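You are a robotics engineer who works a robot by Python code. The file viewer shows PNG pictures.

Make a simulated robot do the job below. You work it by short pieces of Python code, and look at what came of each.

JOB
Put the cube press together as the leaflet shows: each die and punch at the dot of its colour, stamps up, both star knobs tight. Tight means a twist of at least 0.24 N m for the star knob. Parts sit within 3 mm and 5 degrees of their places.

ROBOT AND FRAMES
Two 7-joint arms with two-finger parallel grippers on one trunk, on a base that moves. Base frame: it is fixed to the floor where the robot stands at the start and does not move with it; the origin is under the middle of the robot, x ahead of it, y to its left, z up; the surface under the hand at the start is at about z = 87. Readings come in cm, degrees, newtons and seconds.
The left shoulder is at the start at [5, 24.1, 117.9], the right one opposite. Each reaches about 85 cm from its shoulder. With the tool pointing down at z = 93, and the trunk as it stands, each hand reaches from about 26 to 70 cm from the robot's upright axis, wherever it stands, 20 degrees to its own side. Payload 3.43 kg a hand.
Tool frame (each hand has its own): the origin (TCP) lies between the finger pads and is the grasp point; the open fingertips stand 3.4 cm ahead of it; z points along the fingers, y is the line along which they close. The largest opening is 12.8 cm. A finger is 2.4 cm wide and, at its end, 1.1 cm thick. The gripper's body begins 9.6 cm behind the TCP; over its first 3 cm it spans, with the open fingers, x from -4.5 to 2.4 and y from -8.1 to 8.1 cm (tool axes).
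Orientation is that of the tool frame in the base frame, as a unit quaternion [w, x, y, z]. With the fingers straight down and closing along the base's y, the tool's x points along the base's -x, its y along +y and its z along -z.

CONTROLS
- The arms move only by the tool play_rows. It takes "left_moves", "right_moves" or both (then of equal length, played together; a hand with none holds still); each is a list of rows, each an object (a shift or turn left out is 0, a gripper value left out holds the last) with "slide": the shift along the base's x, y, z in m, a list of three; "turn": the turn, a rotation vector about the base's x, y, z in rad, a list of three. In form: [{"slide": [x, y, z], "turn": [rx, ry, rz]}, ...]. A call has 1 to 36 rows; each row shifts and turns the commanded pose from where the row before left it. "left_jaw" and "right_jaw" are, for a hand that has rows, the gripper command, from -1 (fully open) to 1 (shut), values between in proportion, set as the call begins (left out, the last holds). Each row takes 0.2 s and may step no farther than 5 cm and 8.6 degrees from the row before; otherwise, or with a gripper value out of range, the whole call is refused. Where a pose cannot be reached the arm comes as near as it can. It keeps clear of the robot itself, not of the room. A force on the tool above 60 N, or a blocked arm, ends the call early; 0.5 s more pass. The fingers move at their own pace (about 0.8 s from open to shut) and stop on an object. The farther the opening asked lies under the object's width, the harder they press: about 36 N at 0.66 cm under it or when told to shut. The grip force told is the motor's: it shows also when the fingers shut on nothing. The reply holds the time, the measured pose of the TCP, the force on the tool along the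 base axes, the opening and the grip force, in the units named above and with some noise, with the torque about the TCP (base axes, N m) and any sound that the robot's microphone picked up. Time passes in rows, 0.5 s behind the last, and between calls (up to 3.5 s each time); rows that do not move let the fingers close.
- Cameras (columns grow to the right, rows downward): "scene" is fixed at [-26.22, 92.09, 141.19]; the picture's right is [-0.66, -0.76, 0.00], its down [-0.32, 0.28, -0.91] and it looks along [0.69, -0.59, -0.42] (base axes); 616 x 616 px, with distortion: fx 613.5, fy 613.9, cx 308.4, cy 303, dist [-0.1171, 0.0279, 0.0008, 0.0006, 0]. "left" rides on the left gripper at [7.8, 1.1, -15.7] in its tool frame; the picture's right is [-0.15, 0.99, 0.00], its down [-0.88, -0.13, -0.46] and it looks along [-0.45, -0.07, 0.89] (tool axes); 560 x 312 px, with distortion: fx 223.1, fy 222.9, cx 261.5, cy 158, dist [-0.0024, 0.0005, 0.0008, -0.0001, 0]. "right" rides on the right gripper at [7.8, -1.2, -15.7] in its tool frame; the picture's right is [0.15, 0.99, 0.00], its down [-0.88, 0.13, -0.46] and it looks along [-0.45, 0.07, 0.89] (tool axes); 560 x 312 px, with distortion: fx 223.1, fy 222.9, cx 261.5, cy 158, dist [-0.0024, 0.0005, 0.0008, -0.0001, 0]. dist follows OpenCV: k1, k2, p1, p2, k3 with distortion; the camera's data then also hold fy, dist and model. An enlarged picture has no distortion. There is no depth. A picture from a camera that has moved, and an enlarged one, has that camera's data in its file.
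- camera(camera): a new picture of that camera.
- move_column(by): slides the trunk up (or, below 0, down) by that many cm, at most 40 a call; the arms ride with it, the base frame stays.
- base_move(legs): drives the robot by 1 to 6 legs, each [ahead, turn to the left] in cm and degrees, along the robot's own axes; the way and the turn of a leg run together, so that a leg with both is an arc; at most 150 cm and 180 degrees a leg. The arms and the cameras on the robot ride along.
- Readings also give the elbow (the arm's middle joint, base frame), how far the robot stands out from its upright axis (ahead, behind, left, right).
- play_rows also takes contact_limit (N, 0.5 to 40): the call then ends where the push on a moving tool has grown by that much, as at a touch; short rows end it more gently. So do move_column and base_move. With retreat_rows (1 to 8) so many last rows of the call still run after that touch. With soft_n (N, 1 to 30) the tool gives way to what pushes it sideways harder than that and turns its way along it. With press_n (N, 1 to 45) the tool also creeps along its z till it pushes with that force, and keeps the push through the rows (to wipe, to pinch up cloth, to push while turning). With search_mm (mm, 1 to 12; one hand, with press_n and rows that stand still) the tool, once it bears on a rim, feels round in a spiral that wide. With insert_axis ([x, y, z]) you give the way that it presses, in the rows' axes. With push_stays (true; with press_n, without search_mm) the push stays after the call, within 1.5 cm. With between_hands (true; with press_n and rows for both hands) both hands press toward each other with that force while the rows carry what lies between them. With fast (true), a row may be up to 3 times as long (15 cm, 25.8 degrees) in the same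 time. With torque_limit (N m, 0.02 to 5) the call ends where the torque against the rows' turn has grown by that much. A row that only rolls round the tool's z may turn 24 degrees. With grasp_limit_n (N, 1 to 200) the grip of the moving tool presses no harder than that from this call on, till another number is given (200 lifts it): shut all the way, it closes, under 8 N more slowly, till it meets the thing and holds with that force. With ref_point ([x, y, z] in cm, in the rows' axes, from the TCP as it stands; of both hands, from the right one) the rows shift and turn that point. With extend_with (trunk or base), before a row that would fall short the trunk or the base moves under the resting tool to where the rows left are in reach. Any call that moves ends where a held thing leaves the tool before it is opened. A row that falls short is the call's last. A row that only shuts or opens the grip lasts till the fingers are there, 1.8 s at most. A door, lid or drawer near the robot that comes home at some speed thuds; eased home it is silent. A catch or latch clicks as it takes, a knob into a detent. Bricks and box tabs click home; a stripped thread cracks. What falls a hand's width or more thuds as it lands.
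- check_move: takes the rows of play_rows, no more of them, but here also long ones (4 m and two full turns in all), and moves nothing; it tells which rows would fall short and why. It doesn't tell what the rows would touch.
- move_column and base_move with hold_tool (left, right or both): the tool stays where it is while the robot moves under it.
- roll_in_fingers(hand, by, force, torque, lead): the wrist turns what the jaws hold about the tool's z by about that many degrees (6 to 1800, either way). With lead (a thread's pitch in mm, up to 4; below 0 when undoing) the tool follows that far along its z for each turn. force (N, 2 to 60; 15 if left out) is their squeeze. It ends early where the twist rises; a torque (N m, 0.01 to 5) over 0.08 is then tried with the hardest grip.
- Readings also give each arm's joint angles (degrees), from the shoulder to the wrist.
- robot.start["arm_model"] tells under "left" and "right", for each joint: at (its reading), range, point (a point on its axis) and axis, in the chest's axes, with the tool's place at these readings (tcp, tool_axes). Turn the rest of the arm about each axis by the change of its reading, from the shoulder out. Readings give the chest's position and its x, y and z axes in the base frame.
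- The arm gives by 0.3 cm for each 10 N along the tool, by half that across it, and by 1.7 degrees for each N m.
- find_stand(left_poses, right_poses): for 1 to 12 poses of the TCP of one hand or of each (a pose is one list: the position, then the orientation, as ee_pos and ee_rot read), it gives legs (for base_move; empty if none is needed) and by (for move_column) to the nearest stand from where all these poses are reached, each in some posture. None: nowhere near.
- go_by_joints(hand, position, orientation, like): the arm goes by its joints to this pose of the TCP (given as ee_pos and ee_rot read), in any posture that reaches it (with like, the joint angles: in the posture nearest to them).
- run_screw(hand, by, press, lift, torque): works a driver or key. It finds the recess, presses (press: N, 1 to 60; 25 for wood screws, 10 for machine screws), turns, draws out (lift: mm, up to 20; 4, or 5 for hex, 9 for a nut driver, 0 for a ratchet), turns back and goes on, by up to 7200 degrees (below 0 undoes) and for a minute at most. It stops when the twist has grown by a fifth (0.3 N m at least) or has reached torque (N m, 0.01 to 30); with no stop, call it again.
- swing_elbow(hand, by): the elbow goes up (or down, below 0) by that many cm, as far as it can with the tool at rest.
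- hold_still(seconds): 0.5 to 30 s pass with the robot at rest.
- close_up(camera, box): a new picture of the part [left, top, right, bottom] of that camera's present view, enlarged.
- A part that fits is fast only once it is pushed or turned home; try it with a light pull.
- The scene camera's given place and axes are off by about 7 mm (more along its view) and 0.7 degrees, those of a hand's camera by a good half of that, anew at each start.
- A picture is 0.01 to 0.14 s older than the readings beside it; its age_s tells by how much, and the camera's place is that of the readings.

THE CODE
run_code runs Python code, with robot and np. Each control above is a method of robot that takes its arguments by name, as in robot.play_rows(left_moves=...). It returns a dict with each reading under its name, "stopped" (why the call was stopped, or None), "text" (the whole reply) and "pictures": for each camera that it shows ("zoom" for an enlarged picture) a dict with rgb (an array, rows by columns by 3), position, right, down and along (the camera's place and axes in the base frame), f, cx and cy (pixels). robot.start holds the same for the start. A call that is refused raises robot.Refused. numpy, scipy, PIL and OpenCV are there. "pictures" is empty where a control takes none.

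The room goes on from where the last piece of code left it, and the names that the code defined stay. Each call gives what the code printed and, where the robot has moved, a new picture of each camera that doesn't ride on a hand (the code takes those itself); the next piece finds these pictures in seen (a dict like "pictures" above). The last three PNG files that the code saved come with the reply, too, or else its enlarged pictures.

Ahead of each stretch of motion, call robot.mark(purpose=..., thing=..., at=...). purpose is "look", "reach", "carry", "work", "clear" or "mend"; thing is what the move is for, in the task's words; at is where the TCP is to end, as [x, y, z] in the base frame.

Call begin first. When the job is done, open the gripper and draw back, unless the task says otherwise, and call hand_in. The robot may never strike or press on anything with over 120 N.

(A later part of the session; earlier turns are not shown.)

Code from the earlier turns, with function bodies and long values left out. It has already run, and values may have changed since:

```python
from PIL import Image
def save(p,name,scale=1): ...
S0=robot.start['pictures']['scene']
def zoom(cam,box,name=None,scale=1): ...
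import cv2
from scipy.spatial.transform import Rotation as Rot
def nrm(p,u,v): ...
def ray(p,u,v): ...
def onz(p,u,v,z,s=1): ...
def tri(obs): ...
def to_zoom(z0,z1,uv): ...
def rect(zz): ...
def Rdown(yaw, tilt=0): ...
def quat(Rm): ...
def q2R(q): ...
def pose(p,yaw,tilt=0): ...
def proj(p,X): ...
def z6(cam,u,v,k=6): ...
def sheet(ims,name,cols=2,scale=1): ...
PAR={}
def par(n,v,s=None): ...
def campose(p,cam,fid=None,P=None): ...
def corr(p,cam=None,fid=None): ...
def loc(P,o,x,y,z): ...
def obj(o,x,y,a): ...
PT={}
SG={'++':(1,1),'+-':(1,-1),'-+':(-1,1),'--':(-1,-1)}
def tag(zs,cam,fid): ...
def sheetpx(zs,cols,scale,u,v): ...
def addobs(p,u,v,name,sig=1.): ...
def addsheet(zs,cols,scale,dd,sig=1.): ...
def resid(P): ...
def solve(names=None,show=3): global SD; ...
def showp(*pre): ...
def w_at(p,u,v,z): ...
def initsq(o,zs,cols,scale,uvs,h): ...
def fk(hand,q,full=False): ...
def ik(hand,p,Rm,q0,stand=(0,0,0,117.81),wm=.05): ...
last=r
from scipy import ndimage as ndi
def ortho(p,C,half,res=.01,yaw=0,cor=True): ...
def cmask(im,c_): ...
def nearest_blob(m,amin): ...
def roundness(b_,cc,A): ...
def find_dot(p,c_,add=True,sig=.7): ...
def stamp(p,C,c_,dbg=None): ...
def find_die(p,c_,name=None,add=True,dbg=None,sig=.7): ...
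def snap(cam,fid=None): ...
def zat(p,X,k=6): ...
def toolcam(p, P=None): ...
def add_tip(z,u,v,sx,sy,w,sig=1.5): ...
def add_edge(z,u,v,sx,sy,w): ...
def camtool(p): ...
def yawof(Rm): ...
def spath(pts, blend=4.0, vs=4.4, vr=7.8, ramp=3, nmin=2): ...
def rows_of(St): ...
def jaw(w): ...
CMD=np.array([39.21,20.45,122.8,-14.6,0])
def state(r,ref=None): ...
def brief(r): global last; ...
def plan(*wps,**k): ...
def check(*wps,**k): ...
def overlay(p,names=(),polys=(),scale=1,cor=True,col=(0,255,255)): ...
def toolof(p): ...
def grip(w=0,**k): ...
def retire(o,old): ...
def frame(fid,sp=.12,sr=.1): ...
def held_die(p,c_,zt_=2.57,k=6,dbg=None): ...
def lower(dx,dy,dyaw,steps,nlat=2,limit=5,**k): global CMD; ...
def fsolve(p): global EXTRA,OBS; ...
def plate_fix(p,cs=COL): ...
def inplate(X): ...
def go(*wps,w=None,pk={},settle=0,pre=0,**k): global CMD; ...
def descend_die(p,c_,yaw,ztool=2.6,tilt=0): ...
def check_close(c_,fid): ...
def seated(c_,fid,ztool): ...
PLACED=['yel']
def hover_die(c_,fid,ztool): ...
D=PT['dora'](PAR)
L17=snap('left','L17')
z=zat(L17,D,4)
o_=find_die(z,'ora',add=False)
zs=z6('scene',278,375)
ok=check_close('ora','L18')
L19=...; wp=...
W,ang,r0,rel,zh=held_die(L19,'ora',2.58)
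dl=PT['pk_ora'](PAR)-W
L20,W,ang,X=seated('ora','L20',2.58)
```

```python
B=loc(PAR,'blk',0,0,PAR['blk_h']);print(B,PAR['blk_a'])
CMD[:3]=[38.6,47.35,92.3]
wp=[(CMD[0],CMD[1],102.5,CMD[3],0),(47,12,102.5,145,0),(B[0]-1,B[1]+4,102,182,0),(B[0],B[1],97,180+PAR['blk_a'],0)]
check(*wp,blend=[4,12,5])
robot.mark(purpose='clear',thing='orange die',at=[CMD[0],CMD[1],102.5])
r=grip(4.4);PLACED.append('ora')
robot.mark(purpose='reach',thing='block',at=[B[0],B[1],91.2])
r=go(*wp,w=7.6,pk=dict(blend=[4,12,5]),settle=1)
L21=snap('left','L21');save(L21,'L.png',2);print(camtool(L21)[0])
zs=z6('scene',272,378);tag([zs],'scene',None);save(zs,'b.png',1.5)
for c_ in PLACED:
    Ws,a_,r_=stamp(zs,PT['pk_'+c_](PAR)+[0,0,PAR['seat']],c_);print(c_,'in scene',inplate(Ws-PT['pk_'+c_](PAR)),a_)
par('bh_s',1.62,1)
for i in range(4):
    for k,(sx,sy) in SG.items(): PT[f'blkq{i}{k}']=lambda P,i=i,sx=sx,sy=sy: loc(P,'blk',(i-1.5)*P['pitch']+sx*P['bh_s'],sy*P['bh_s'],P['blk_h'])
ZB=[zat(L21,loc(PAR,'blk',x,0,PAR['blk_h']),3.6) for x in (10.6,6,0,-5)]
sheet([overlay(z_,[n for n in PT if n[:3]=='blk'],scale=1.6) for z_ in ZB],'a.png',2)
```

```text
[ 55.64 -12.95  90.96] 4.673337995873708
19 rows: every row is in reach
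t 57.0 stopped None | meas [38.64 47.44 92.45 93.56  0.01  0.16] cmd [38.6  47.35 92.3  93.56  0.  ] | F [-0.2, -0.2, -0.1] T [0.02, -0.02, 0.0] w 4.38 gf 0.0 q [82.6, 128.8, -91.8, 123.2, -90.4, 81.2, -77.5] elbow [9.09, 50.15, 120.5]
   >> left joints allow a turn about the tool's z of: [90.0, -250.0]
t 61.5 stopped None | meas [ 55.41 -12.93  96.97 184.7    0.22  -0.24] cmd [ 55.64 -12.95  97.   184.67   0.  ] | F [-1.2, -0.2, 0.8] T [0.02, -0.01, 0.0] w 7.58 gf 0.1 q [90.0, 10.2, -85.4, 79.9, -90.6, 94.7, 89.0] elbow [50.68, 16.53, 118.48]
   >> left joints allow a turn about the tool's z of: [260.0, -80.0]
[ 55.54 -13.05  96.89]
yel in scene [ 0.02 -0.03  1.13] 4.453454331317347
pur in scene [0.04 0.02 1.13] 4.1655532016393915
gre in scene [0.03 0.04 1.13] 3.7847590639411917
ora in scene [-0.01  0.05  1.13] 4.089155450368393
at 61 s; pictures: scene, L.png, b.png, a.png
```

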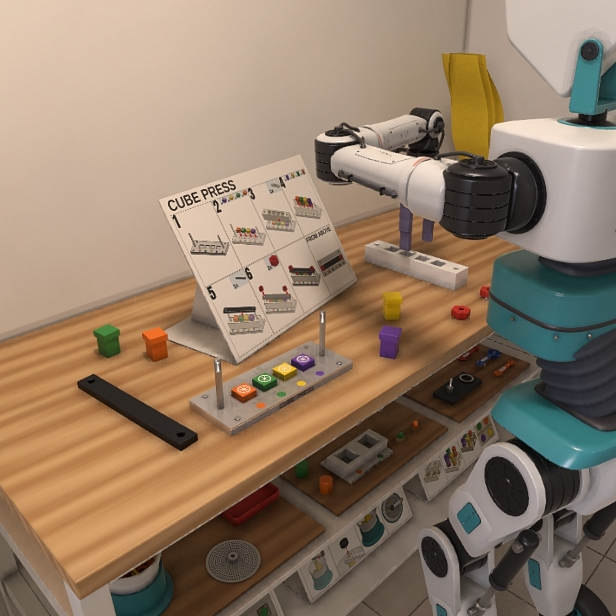

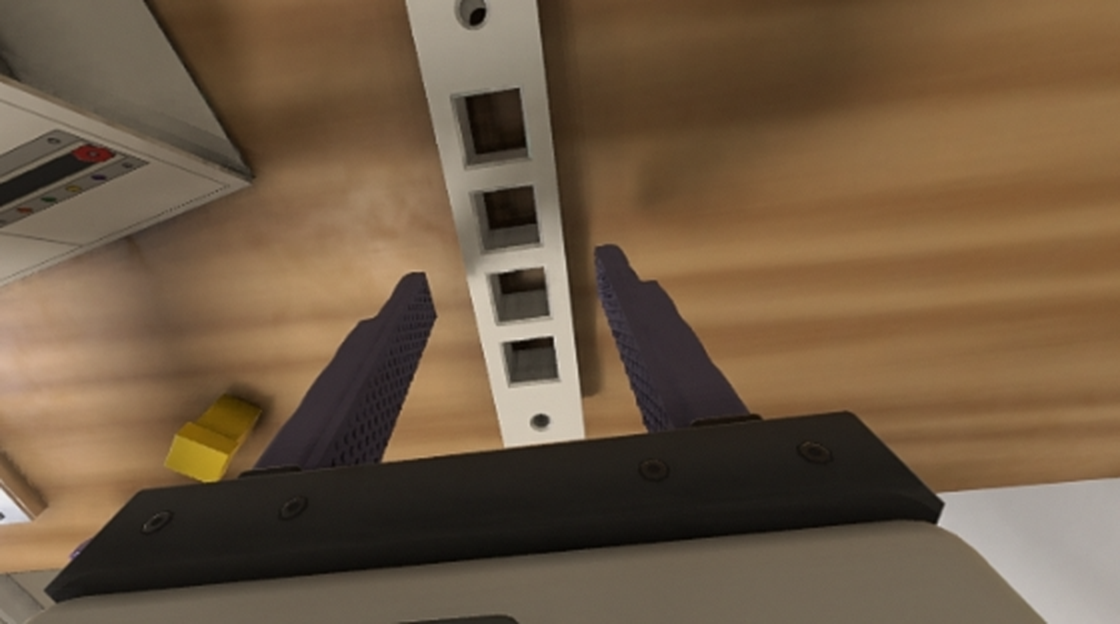

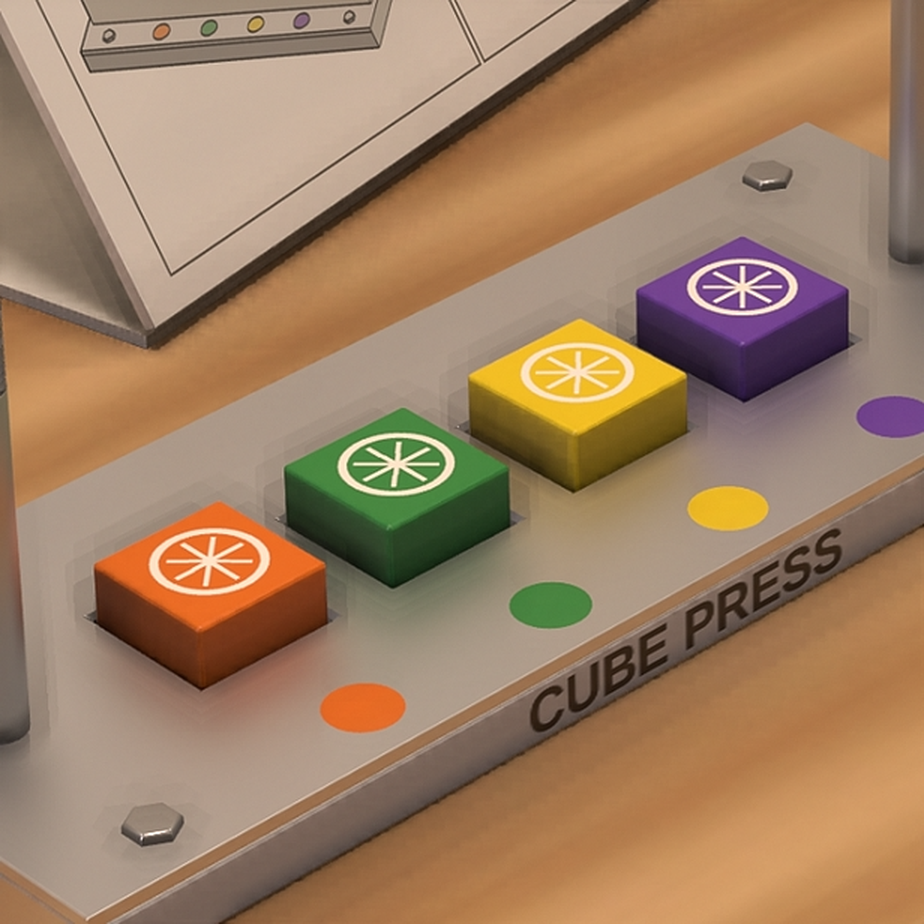

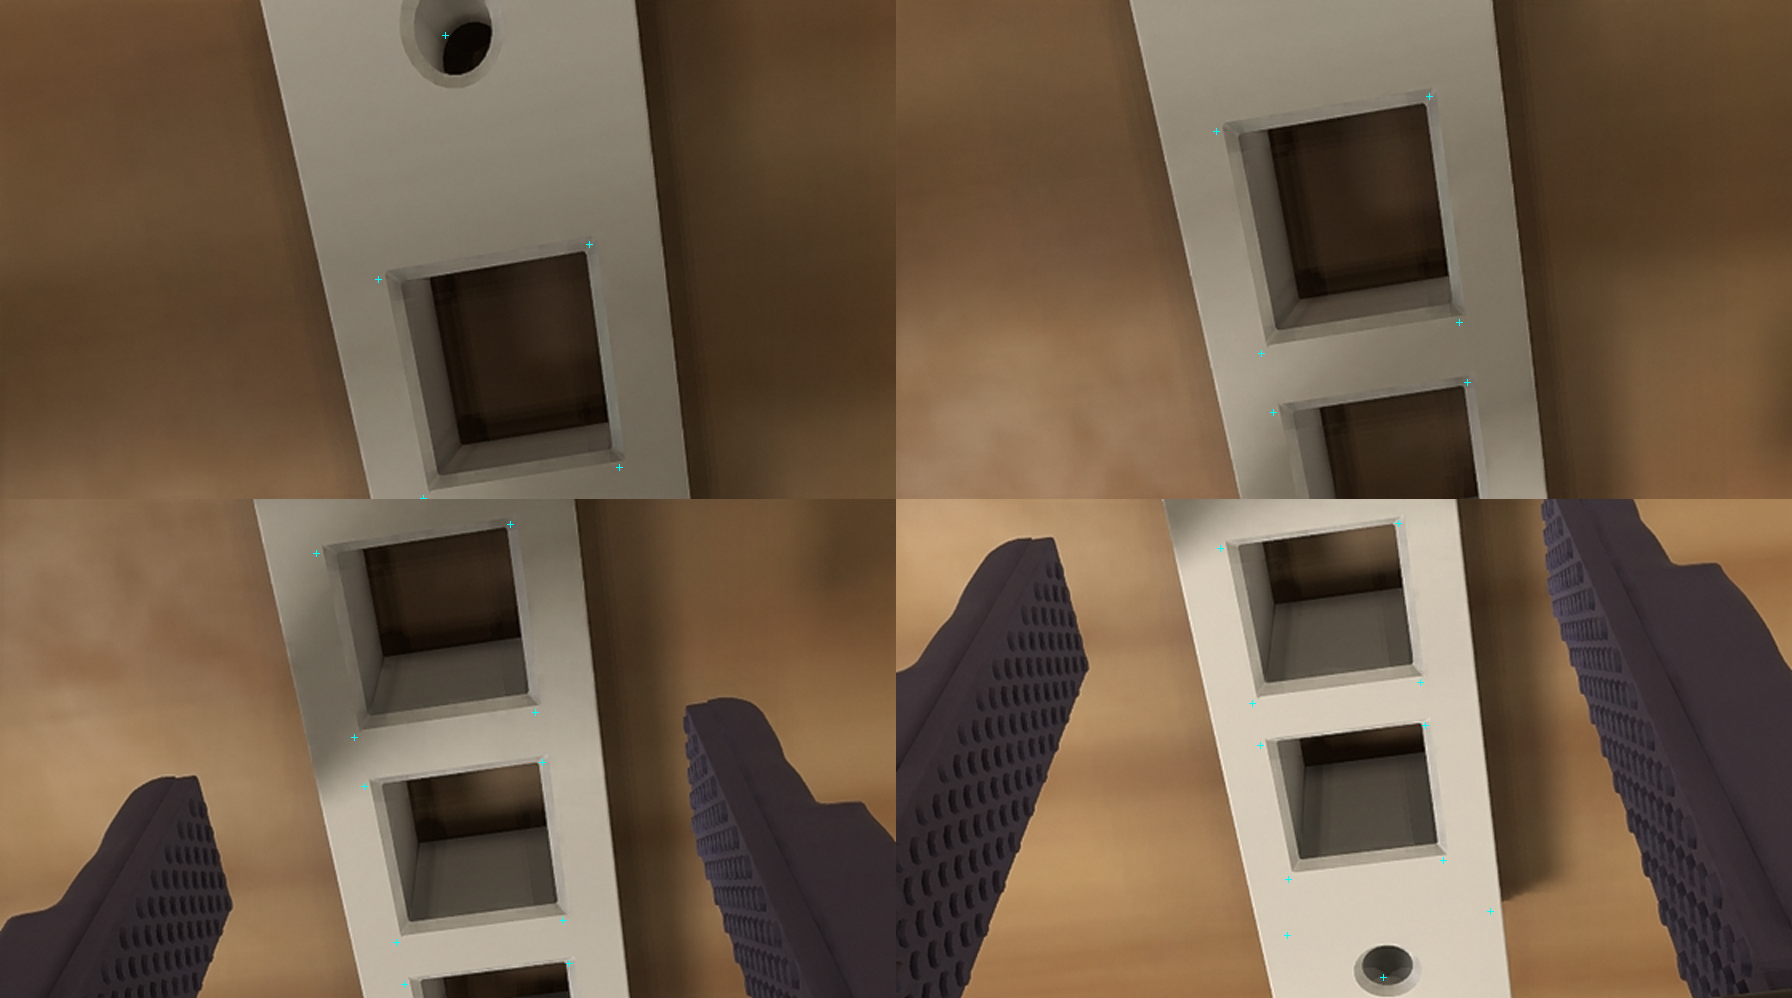

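```python
find_die(zs,'ora','sora',sig=1.)
addsheet(ZB,2,1.6,[('blkq3++',(386,271)),('blkq3+-',(596,237)),('blkq3--',(625,459)),('blkq3-+',(429,490)),('blkq2++',(323,546)),('blkq2--',(540,704)),('blkq2-+',(360,729)),('blkq1++',(370,781)),('blkq1--',(566,913)),('blkq1-+',(402,935)),('blkq0++',(1266,740)),('blkq0--',(1446,853)),('blkq0-+',(1293,871)),('blkh-',(1388,970))],1.3)
solve(show=3.5);showp('blk','bh','L21','left','zt')
tp,Rt=toolof(L21);B=loc(PAR,'blk',0,0,PAR['blk_h']);dl=B+[0,0,.3]-tp;dy=(180+PAR['blk_a']-yawof(Rt)+180)%360-180;print(dl,dy)
r=go((*(CMD[:3]+[dl[0],dl[1],dl[2]*.45]),CMD[3]+dy),(*(CMD[:3]+dl),CMD[3]+dy),pk=dict(vs=2.2,ramp=2,blend=1.5))
L22=snap('left','L22');print(camtool(L22)[0]);im=overlay(L22,[n for n in PT if n[:3]=='blk'],scale=2);Image.fromarray(im).save('a.png')
```

```text
rms 0.6843717520540168
   scene None pk_ora++ [-4.27 -3.55]
   scene None pk_ora-+ [-3.52  0.28]
blk_h=3.92(0.02), blk_w=2.55(0.01), blk_l=12.49(0.02), blk_x=55.65(0.06), blk_y=-12.97(0.06), blk_a=4.68(0.08)
bh_s=1.61(0.01)
L21_tx=-0.08(0.07), L21_rx=0.01(0.10), L21_ty=0.07(0.07), L21_ry=0.04(0.10), L21_tz=0.05(0.06), L21_rz=0.02(0.08)
left_tx=0.59(0.02), left_rx=0.01(0.07), left_ty=-0.20(0.04), left_ry=-0.24(0.06), left_tz=0.01(0.11), left_rz=-0.02(0.06)
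zt=87.03(0.11)
[ 0.19  0.01 -5.7 ] -0.03591824059412829
t 62.6 stopped None | meas [ 55.89 -13.02  91.16 184.7    0.22  -0.24] cmd [ 55.83 -12.94  91.3  184.64   0.  ] | F [1.0, -0.6, 0.4] T [0.0, 0.04, -0.01] w 7.58 gf 0.0 q [84.9, 10.0, -88.8, 78.6, -94.8, 89.5, 87.9] elbow [50.31, 16.19, 115.29]
   >> left joints allow a turn about the tool's z of: [260.0, -80.0]
[ 55.79 -13.18  91.16]
at 63 s; pictures: scene, a.png
```

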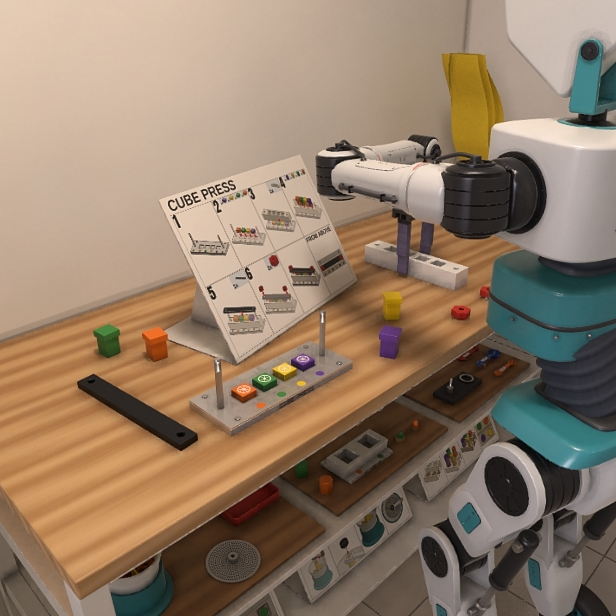

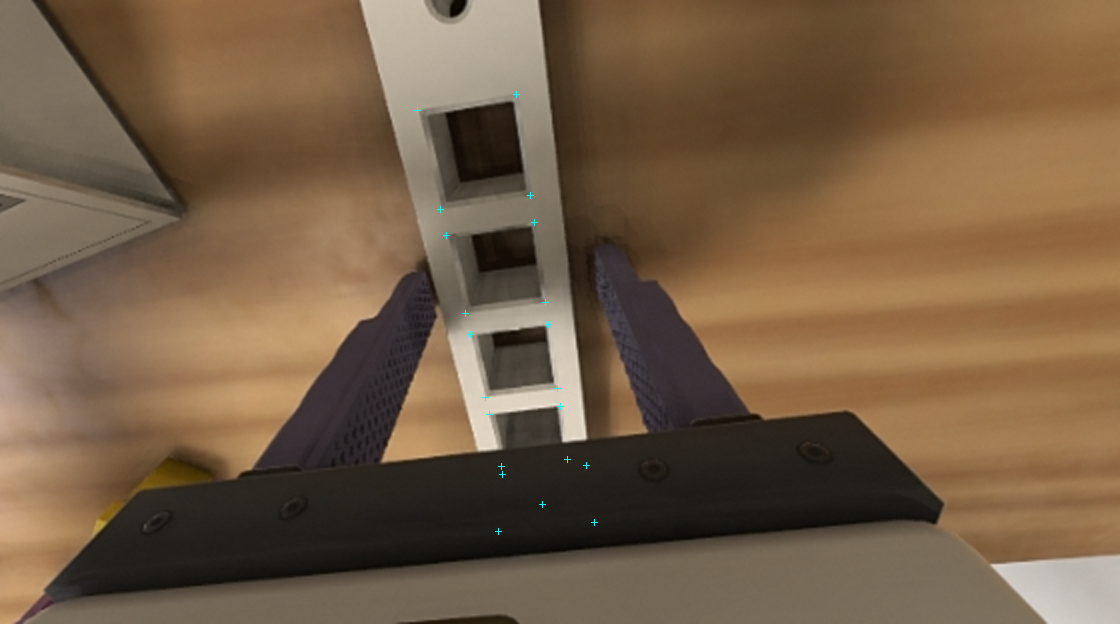

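```python
r=grip()
assert 4.7<r['left_gripper_width']<5.3
C=loc(PAR,'pl',0,0,0)
robot.mark(purpose='carry',thing='block',at=[C[0],C[1],92.7])
wp=[(CMD[0],CMD[1],103.5,186),(45,9,104.5,238),(C[0],C[1]-.1,104.5,273.9),(C[0],C[1]-.1,101.8,273.9)]
check(*wp,blend=[7,12,2.3],vs=4,vr=7)
r=go(*wp,pk=dict(blend=[7,12,2.3],vs=4,vr=7),settle=2);print(r.get('left_mean force'))
L23=snap('left','L23');save(L23,'L.png',2);print(camtool(L23)[0],yawof(camtool(L23)[1]))
ZS2=[zat(S0,PT['post+'](PAR)+[0,0,1.5]),zat(S0,PT['post-'](PAR)+[0,0,1.5])];sheet(ZS2,'b.png',2,1.5)
```

```text
t 63.7 stopped None | meas [ 55.89 -13.02  91.15 184.7    0.22  -0.24] cmd [ 55.83 -12.94  91.3  184.64   0.  ] | F [-1.1, 0.2, 0.9] T [-0.1, 0.01, 0.0] w 5.2 gf 36.1 q [84.9, 9.9, -88.9, 78.6, -94.8, 89.5, 87.9] elbow [50.28, 16.44, 115.31]
   >> left joints allow a turn about the tool's z of: [260.0, -80.0]
20 rows: every row is in reach
t 68.2 stopped None | meas [ 39.15  40.81 101.66 273.65   0.08  -0.08] cmd [ 39.08  40.88 101.8  273.9    0.  ] | F [0.4, -0.6, -3.0] T [-0.01, 0.01, -0.04] w 5.2 gf 36.6 q [81.6, 124.8, -69.5, 131.4, -77.2, 97.0, 116.5] elbow [11.02, 50.77, 121.34]
   >> left joints allow a turn about the tool's z of: [290.0, -60.0]
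[-0.06, 0.46, -4.31]
[ 39.24  40.74 101.66] -86.47478224478823
at 68 s; pictures: scene, L.png, b.png
```

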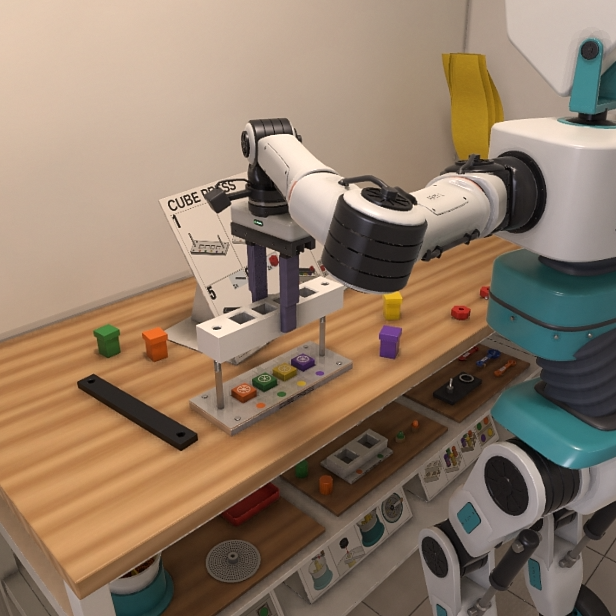

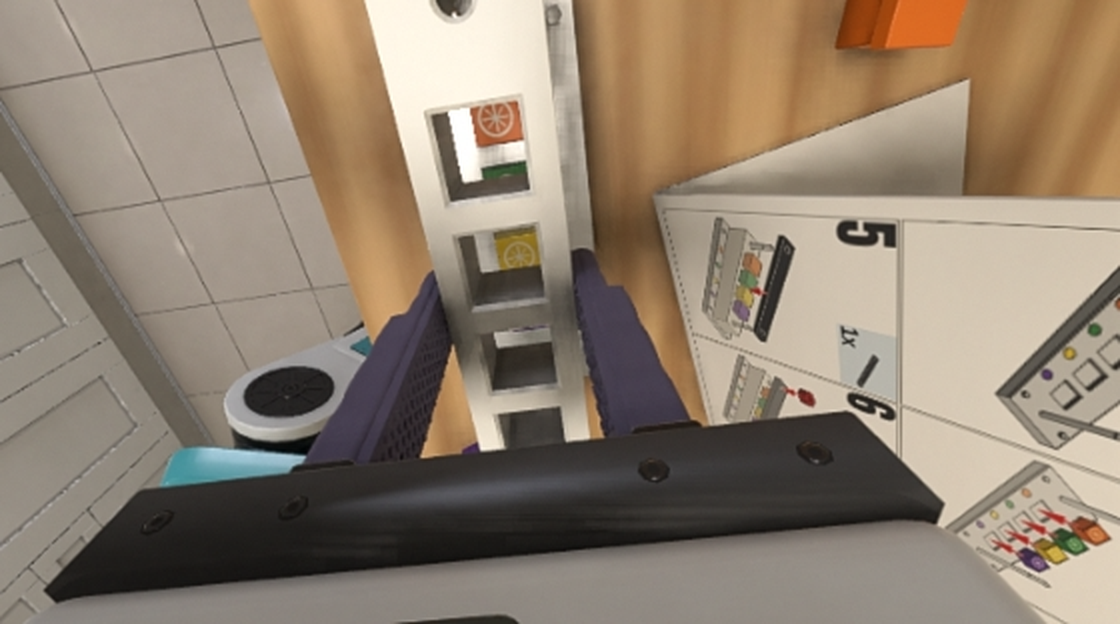

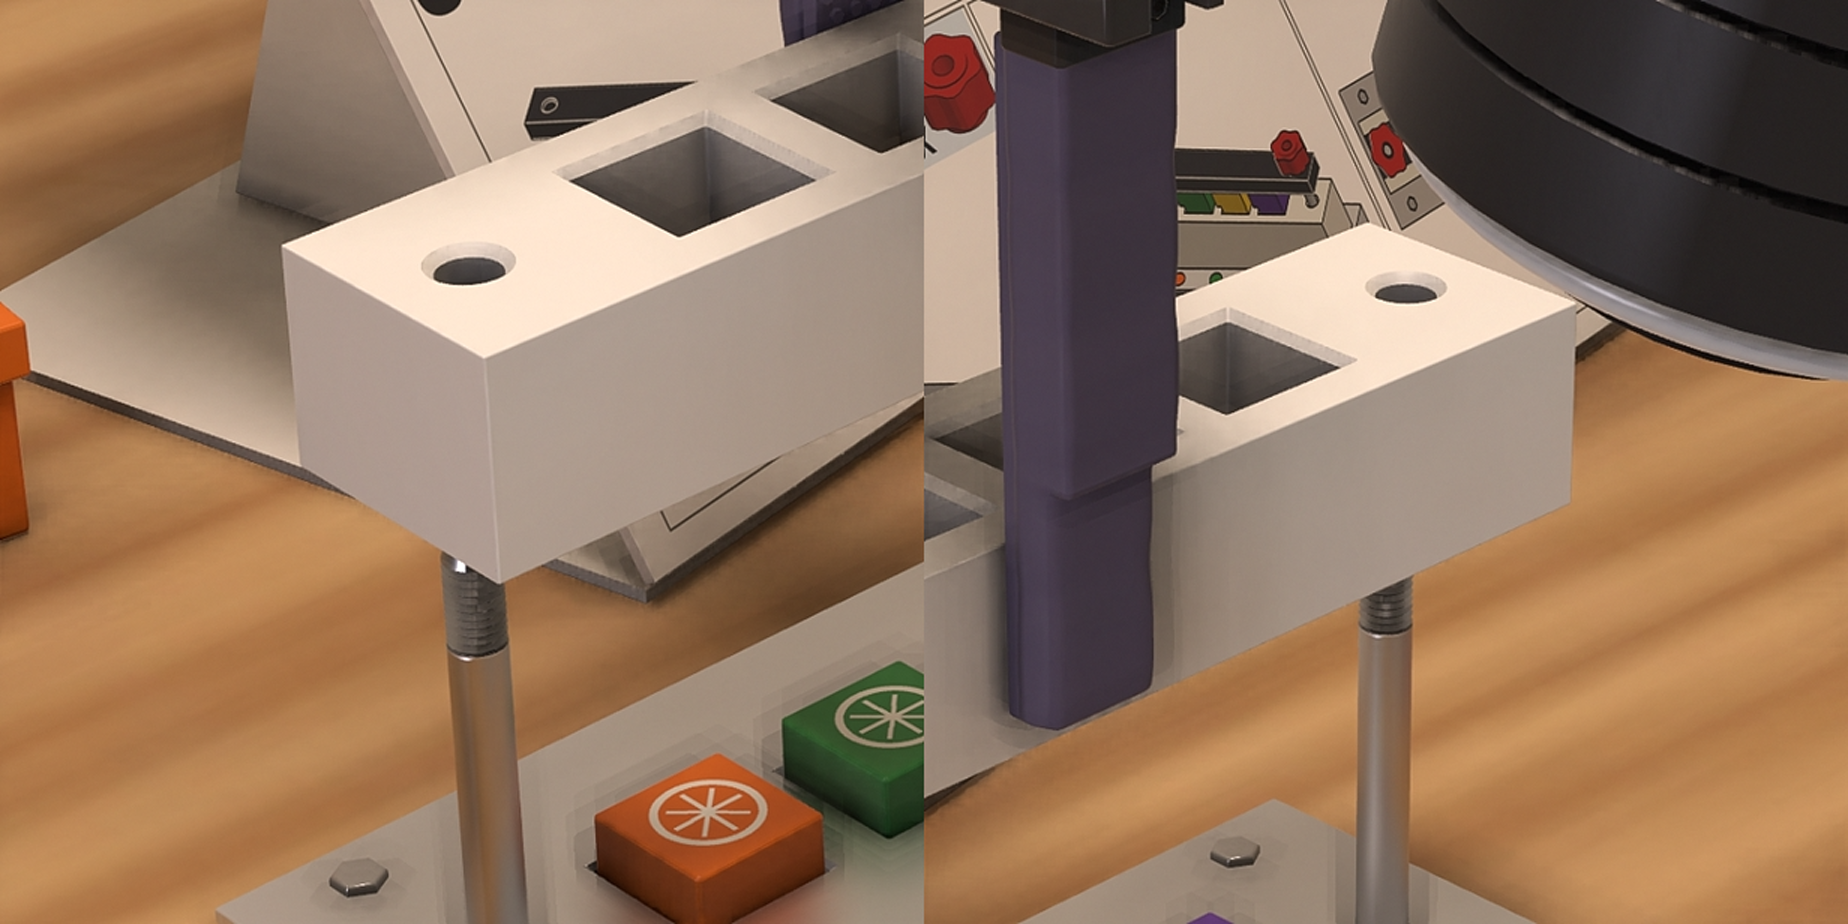

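```python
def body(o,x,y,z,a,kind):
    for n,v in zip(('x','y','z','a'),(x,y,z,a)): par(f'{o}_{n}',v)
    par(o+'_p',0,1.);par(o+'_r',0,1.)
    def L(P,x,y,z): return np.array([P[o+'_x'],P[o+'_y'],P[o+'_z']])+Rot.from_euler('ZYX',[P[o+'_a'],P[o+'_p'],P[o+'_r']],degrees=True).as_matrix()@np.array([x,y,z])
    for k,(sx,sy) in SG.items():
        PT[o+k]=lambda P,sx=sx,sy=sy: L(P,sx*P[kind+'_l'],sy*P[kind+'_w'],0)
        PT[o+'b'+k]=lambda P,sx=sx,sy=sy: L(P,sx*P[kind+'_l'],sy*P[kind+'_w'],-P[kind+'_h'])
        if kind=='blk':
            for i in range(4): PT[f'{o}q{i}{k}']=lambda P,i=i,sx=sx,sy=sy: L(P,(i-1.5)*P['pitch']+sx*P['bh_s'],sy*P['bh_s'],0)
    for k,sg in (('+',1),('-',-1)):
        PT[o+'h'+k]=lambda P,sg=sg: L(P,sg*P['post_y'],0,0)
        PT[o+'u'+k]=lambda P,sg=sg: L(P,sg*P['post_y'],0,-P[kind+'_h'])
    return L
body('K1',39.2,40.8,101.4,93.7,'blk')
addsheet(ZS2,2,1.5,[('K1+-',(283,245)),('K1++',(485,358)),('K1b++',(500,584)),('K1h+',(468,263)),('K1--',(1368,223)),('K1-+',(1576,304)),('K1b-+',(1571,502)),('K1h-',(1406,287)),('K1q3+-',(555,172)),('K1q3--',(706,110)),('K1q3-+',(835,172)),('K1q0--',(1229,307)),('K1q0-+',(1358,359))])
ZH=[zat(L23,PT['K1h+'](PAR),4),zat(L23,(PT['K1q3++'](PAR)+PT['K1q3--'](PAR))/2,4.5),zat(L23,(PT['K1q2++'](PAR)+PT['K1q2--'](PAR))/2,4.5),zat(L23,(PT['K1q1++'](PAR)+PT['K1q1--'](PAR))/2,4.5)]
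dbg=[];print(find_die(zat(L23,PT['sora'](PAR)),'ora','sora',add=False,dbg=dbg),find_die(zat(L23,PT['syel'](PAR)),'yel','syel',add=False,dbg=dbg));sheet(dbg,'c.png',2)
sheet([overlay(z_,[n for n in PT if n[:3]=='K1q' or n in('B++','sora','syel')],scale=1.6) for z_ in ZH],'a.png',2)
```

```text
(array([-0.01,  0.07,  0.  ]), np.float64(4.3), np.float64(0.93)) (array([0.02, 0.08, 0.  ]), np.float64(4.6), np.float64(0.93))
at 68 s; pictures: c.png, a.png
```

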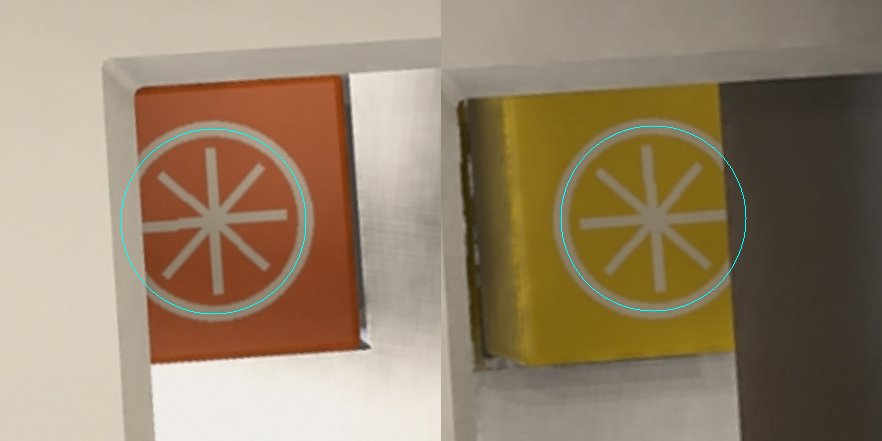

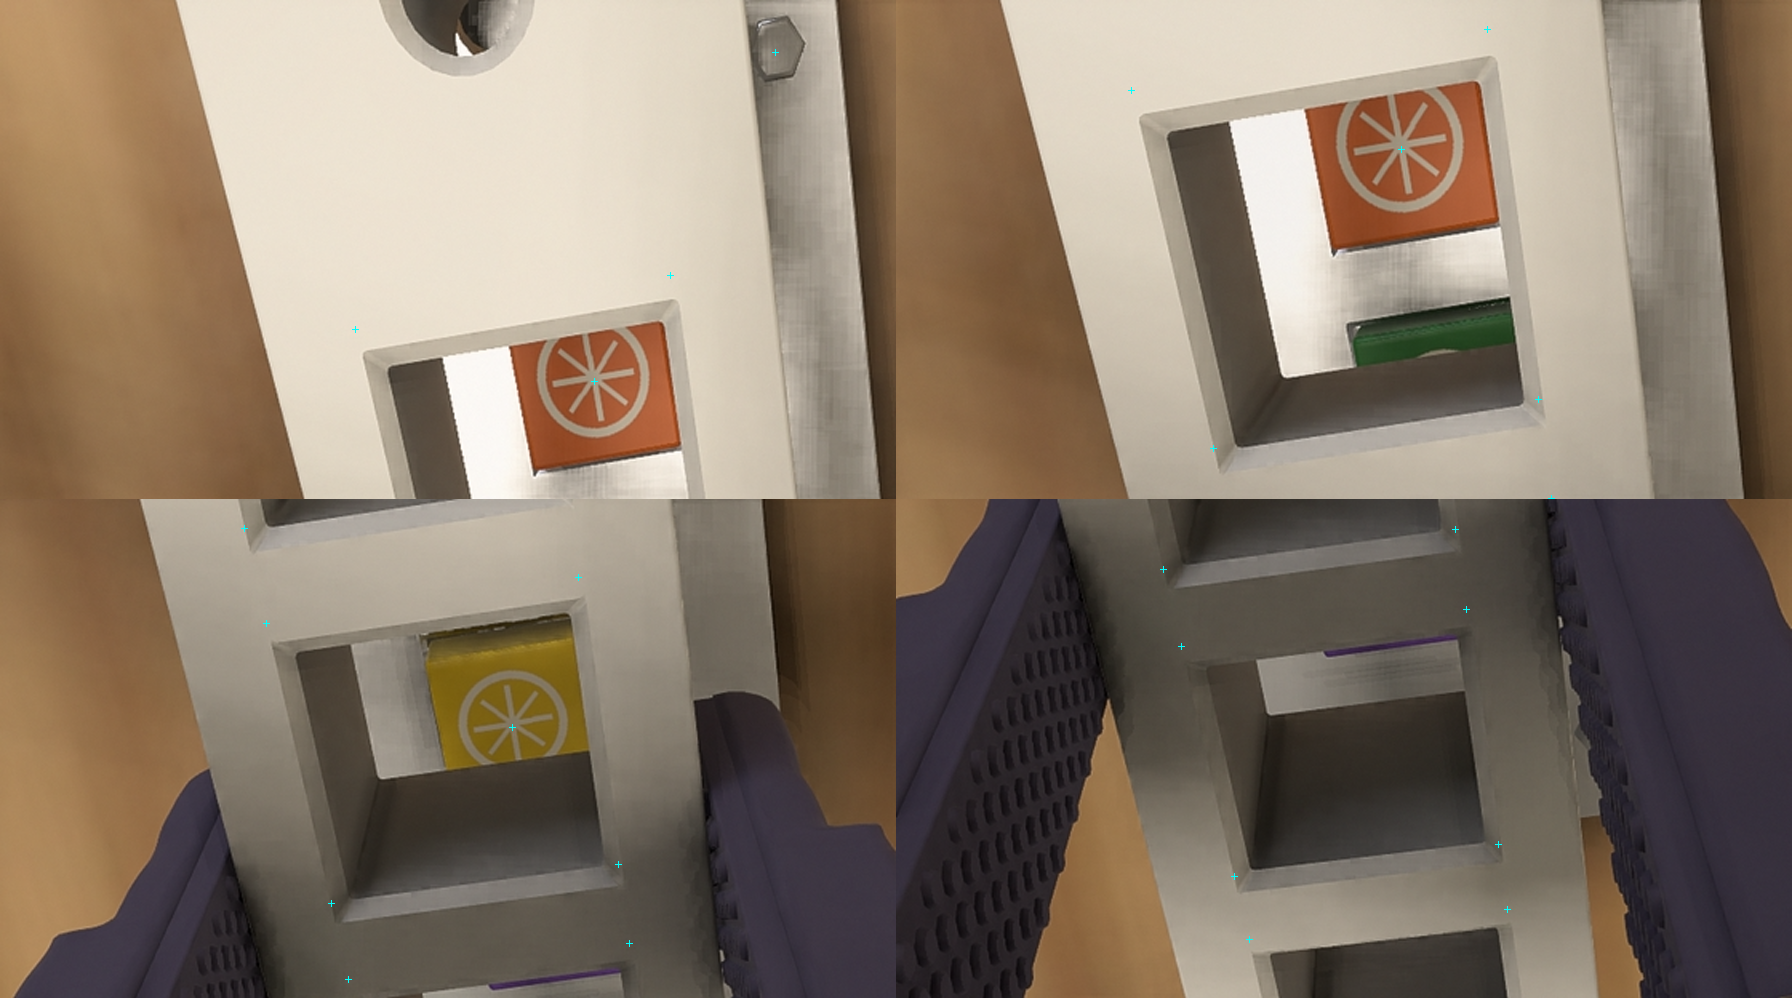

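```python
addsheet(ZH,2,1.6,[('K1q3++',(1138,116)),('K1q3+-',(1496,56)),('K1q3--',(1546,422)),('K1q3-+',(1221,473)),('K1q2++',(271,643)),('K1q2+-',(585,597)),('K1q2--',(623,884)),('K1q2-+',(338,922)),('K1q1-+',(1239,892)),('K1q1--',(1503,859)),('B++',(776,47))],1.3)
addsheet(ZH,2,1.6,[('sora',(1400,144)),('syel',(513,723))],.8)
solve(show=3.5);showp('K1','L23','blk','pl','post')
for k in '+-': print(k,inplate(PT['K1u'+k](PAR)-PT['post'+k](PAR)),'top hole',inplate(PT['K1h'+k](PAR)-PT['post'+k](PAR)))
tp,Rt=toolof(L23);print(tp,yawof(Rt),Rt[:,2]*57.3)
```

```text
rms 0.6830481246045448
   scene None pk_ora++ [-4.29 -3.58]
   scene None pk_ora-+ [-3.53  0.25]
K1_x=39.22(0.04), K1_y=40.52(0.04), K1_z=101.44(0.10), K1_a=93.57(0.09), K1_p=-0.02(0.06), K1_r=-0.09(0.22)
L23_tx=-0.02(0.06), L23_rx=-0.02(0.08), L23_ty=-0.04(0.07), L23_ry=-0.03(0.09), L23_tz=0.03(0.05), L23_rz=-0.04(0.07)
blk_h=3.94(0.02), blk_w=2.57(0.01), blk_l=12.48(0.02), blk_x=55.65(0.06), blk_y=-12.97(0.06), blk_a=4.67(0.08)
pl_x=39.08(0.03), pl_y=40.99(0.04), pl_a=3.93(0.06), pl_h=1.45(0.02), pl_l=12.96(0.02), pl_w=4.96(0.01)
post_y=10.79(0.01), post_h=9.67(0.03)
+ [ 0.18 -0.48  0.83] top hole [ 0.17 -0.48  4.77]
- [ 0.04 -0.48  0.83] top hole [ 0.04 -0.48  4.77]
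[ 39.22  40.69 101.69] -86.51920850480359 [ -0.07  -0.01 -57.3 ]
at 68 s; pictures: none, as the robot has not moved
```

```python
dl=loc(PAR,'pl',0,0,0)-(PT['K1u+'](PAR)+PT['K1u-'](PAR))/2;print(dl)
steps=[.08,.1,.12,.15,.2,.2,.25,.3,.4]+[.5]*11+[.35,.25,.2,.25,.3,.25,.15,.1,.1,.1];print(sum(steps),len(steps))
r=lower(dl[0],dl[1],PAR['pl_a']+90-PAR['K1_a'],steps,nlat=3,limit=10)
L24=snap('left','L24');save(L24,'L.png',2);print(camtool(L24)[0])
ZS3=[zat(S0,PT['post+'](PAR)+[0,0,-4.5]),zat(S0,PT['post-'](PAR)+[0,0,-4.5])];sheet(ZS3,'b.png',2,1.5)
```

```text
[ -0.14   0.47 -10.49]
9.35 30
t 75.1 stopped stopped in row 30 (left hand): the force on the tool changed by as much as was asked; the commanded pose now lies on the row's line, as far along as the tool got | meas [ 39.06  41.29  92.64 273.81   0.25   0.07] cmd [ 38.93  41.35  92.45 274.26   0.  ] | F [4.7, 1.0, -1.9] T [-0.01, 0.02, -0.1] w 5.2 gf 35.7 q [79.2, 125.6, -89.1, 132.7, -90.6, 79.8, 115.7] elbow [11.05, 50.69, 121.84]
   >> left joints allow a turn about the tool's z of: [280.0, -50.0] | stopped in row 30 (left hand): the force on the tool changed by as much as was asked; the commanded pose now lies on the row's line, as far along as the tool got
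[39.22 41.22 92.66]
at 75 s; pictures: scene, L.png, b.png
```

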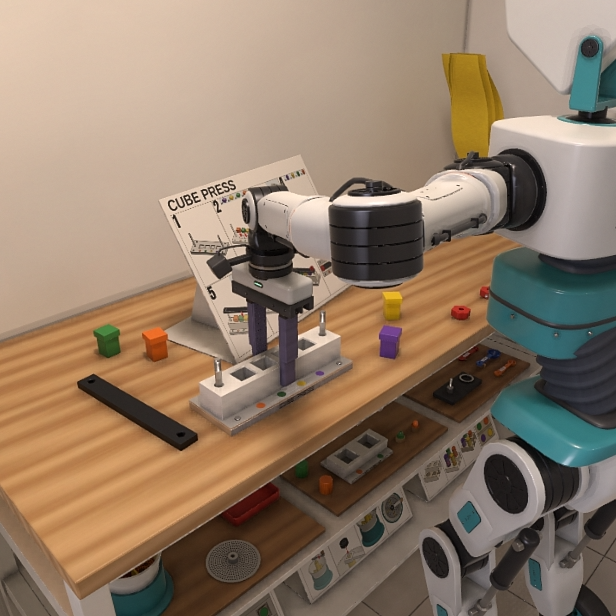

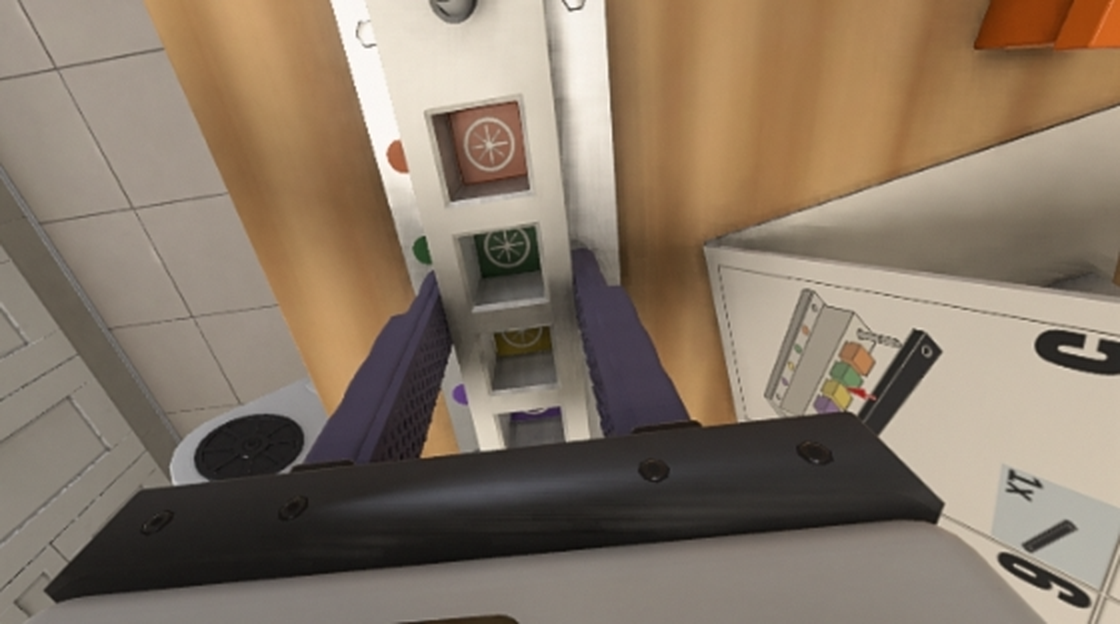

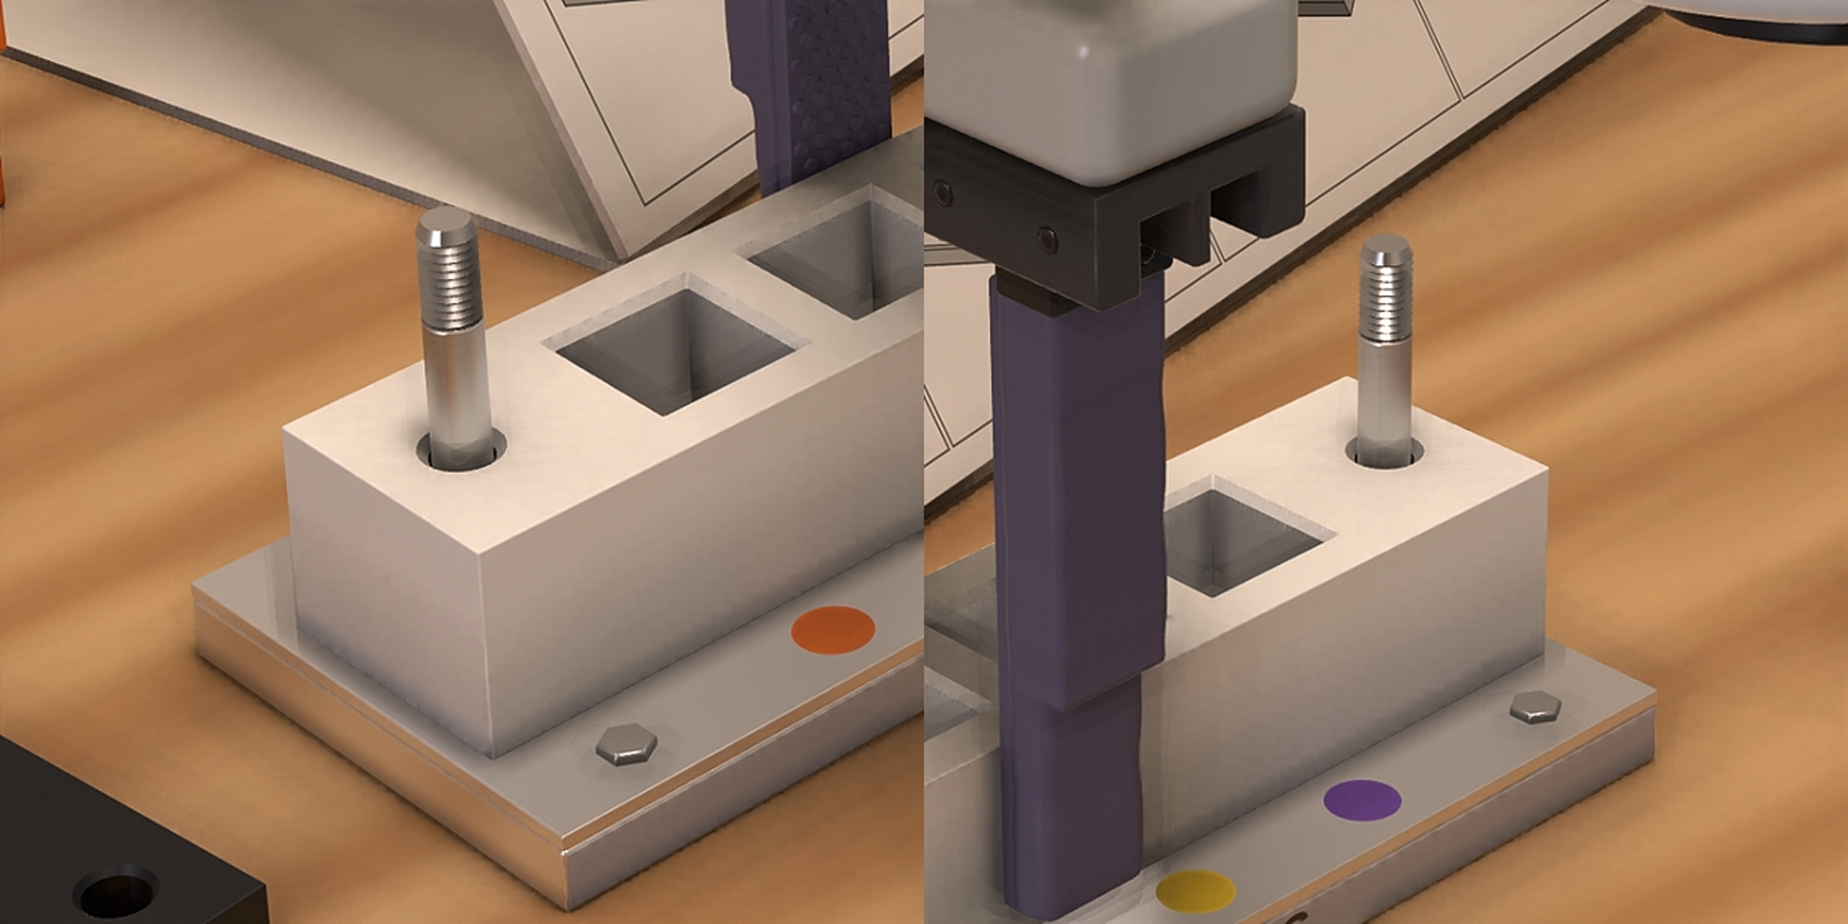

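```python
CMD[:3]=[39.0,41.3,92.66];CMD[3]=274.1
PP=loc(PAR,'ppur',0,0,PAR['pun_h']);print(PP,PAR['ppur_a'],PAR['pun_h'],PAR['pun_s'],PAR['pun_b'])
st=(8.86,-1.2,-14.6,117.95)
for yaw,t in ((207.3,0),(207.3,12),(207.3,18),(207.3,24),(297.3,-15),(297.3,15)):
    T=PP-Rdown(yaw,t)@np.array([0,0,2.2])
    q,e,el=ik('left',T,Rdown(yaw,t),np.array([90,80,-90,135,-90,90,yaw-130]).clip(-170,170),st);print(yaw,t,np.round(q),round(e,2),el)
    check((CMD[0],CMD[1],102,274,0),(T[0]+2,T[1]+3,102,yaw+(6 if yaw<250 else -3),t),(T[0],T[1],T[2]+4,yaw,t),(*T,yaw,t),blend=[4,4,1])
```

```text
[34.13 19.58 91.63] 27.28384305621169 4.63223071194677 1.6121158024817062 1.3423371351883258
207.3 0 [ 25.  64. -22. 144. -88. 115. 109.] 5.36 [ 34.12  45.67 105.92]
14 rows: left hand would fall short: row 7, 8, 9, 10, 11, 12, 13 (row 7: joint 4 at its end (1 is at the shoulder); short by 1.3 cm and 4.0 degrees; the last pose is in reach with the trunk moved by -20.0 cm; with extend_with the robot looks for a place from which the rows are in reach)
207.3 12 [  5.  65.  -1. 144. -83. 112. 102.] 2.28 [ 30.    47.28 105.17]
14 rows: left hand would fall short: row 10, 11, 12, 13 (row 10: joint 4 at its end (1 is at the shoulder); short by 1.3 cm and 4.0 degrees; the last pose is in reach with the trunk moved by -15.0 cm; with extend_with the robot looks for a place from which the rows are in reach)
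207.3 18 [ -7. 105.  -4. 144. -70.  71.  90.] 0.68 [ 30.16  49.17 125.46]
14 rows: left hand would fall short: row 12, 13 (row 12: joint 4 at its end (1 is at the shoulder); short by 2.0 cm and 2.0 degrees; the last pose is in reach with the trunk moved by -10.0 cm; with extend_with the robot looks for a place from which the rows are in reach)
207.3 24 [ 11.  94. -19. 141. -70.  81.  89.] 0.0 [ 29.12  50.45 119.67]
14 rows: every row is in reach
297.3 -15 [-21. 147.   4. 144. -52.  47. 172.] 4.86 [ 34.83  34.27 141.59]
11 rows: left hand would fall short: row 5, 6, 7, 8, 9, 10 (row 5: joint 4 at its end (1 is at the shoulder); short by 1.0 cm and 1.0 degrees; the last pose is in reach with the trunk moved by -15.0 cm; with extend_with the robot looks for a place from which the rows are in reach)
297.3 15 [  2. 132. -33. 144. -50.  34. 141.] 6.73 [ 26.66  43.64 137.93]
11 rows: left hand would fall short: row 6, 7, 8, 9, 10 (row 6: joint 4 at its end (1 is at the shoulder); short by 1.9 cm and 2.0 degrees; the last pose is in reach with the trunk moved by -25.0 cm; with extend_with the robot looks for a place from which the rows are in reach)
at 75 s; pictures: scene
```

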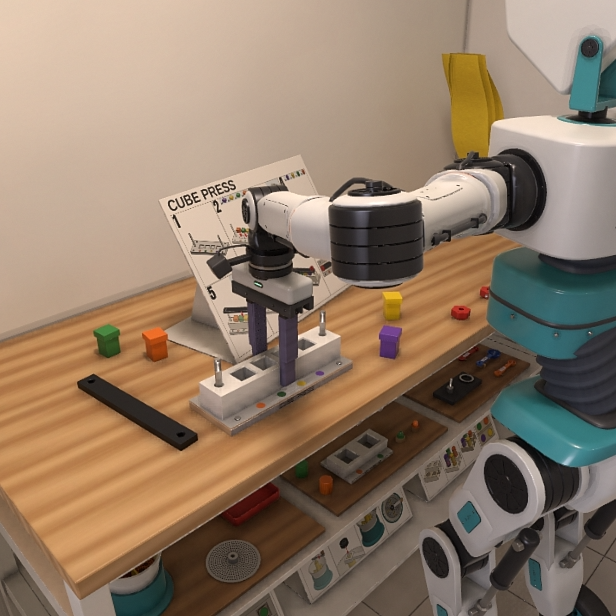

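```python
def fit_square(p,C,yaw,s=1.6,rng=.45,dbg=None,arng=3,sides=(0,1,2,3)):
    best=None
    for da in np.arange(-arng,arng+.01,.5):
        im,back=ortho(p,C,s+rng+.25,.01,yaw+da);f=np.log(ndi.gaussian_filter(im.astype(np.float32),(1.5,1.5,0))+12);n=f.shape[0];c0=n//2;h=int(s*100*.62);R_=int(rng*100);S_=int(round(s*100))
        gr=np.linalg.norm(np.gradient(f[:,c0-h:c0+h].mean(1),axis=0),axis=1);gc=np.linalg.norm(np.gradient(f[c0-h:c0+h].mean(0),axis=0),axis=1)
        k=np.arange(-R_,R_+1);pr=[gr[c0-S_+k],gr[c0+S_+k],gc[c0-S_+k],gc[c0+S_+k]]
        pr=[ndi.gaussian_filter1d(q_,1.5) for q_ in pr]
        sr=sum(np.sqrt(pr[i]) for i in (0,1) if i in sides);sc=sum(np.sqrt(pr[i]) for i in (2,3) if i in sides)
        sco=sr.max()+sc.max()
        if best is None or sco>best[0]: best=(sco,da,k[sr.argmax()],k[sc.argmax()],im,back,c0,S_,[int(k[q_.argmax()]) for q_ in pr])
    _,da,i,j,im,back,c0,S_,pk=best
    if dbg is not None: im=im.copy();cv2.rectangle(im,(int(c0+j-S_),int(c0+i-S_)),(int(c0+j+S_),int(c0+i+S_)),(0,255,255),1);dbg.append(im)
    return back(c0+j,c0+i),yaw+da,pk
def pun_tcp(top,yaw,tilt,depth):  # fingertip centre 'depth' under the top
    return top-[0,0,.5]-Rdown(yaw,tilt)@np.array([0,0,3.39-(depth-.5)/np.cos(np.radians(tilt))])
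T=pun_tcp(PP,207.3,24,1.0);print(T)
wp=[(CMD[0],CMD[1],102,274,0),(T[0]+2.5,T[1]+4,102,215,24),(T[0],T[1],T[2]+4.2,207.3,24)]
check(*wp,blend=[4,4])
robot.mark(purpose='clear',thing='block',at=[CMD[0],CMD[1],102])
r=grip(6.4)
robot.mark(purpose='reach',thing='purple punch',at=T.tolist())
r=go(*wp,pk=dict(blend=[4,4]),settle=1)
L25=snap('left','L25');save(L25,'L.png',2);print(camtool(L25)[0])
dbg=[];z=zat(L25,PP,4);W,a_,pk=fit_square(z,PP,PAR['ppur_a'],dbg=dbg);print(W-PP,a_,pk)
zs=zat(S0,PP);print(fit_square(zs,PP,PAR['ppur_a'],dbg=dbg));sheet(dbg,'c.png',2)
zs=zat(S0,loc(PAR,'pl',0,0,4),3.4);save(zs,'b.png',1.6)
```

```text
[35.15 20.11 93.73]
13 rows: every row is in reach
t 76.2 stopped None | meas [ 39.06  41.29  92.64 273.89   0.08  -0.08] cmd [ 39.    41.3   92.66 274.1    0.  ] | F [0.4, -0.3, 0.4] T [0.02, 0.0, -0.01] w 6.38 gf 0.0 q [79.1, 125.4, -89.1, 132.5, -90.6, 79.9, 115.8] elbow [11.01, 50.63, 121.76]
   >> left joints allow a turn about the tool's z of: [280.0, -50.0]
t 79.3 stopped None | meas [ 35.1   20.14  97.98 207.32  24.11  -0.04] cmd [ 35.15  20.11  97.93 207.3   24.  ] | F [0.1, -0.4, -0.7] T [-0.02, -0.03, -0.01] w 6.38 gf 0.0 q [75.6, 91.6, -72.7, 141.0, -63.4, 90.8, 91.9] elbow [28.77, 51.01, 118.56]
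   >> left joints allow a turn about the tool's z of: [260.0, -80.0]
[35.02 20.01 97.85]
[ 0.02 -0.01  0.  ] 27.78384305621169 [-1, 0, 2, 8]
(array([34.16, 19.52, 91.63]), np.float64(28.28384305621169), [-4, 3, -13, 3])
at 79 s; pictures: scene, L.png, c.png, b.png
```

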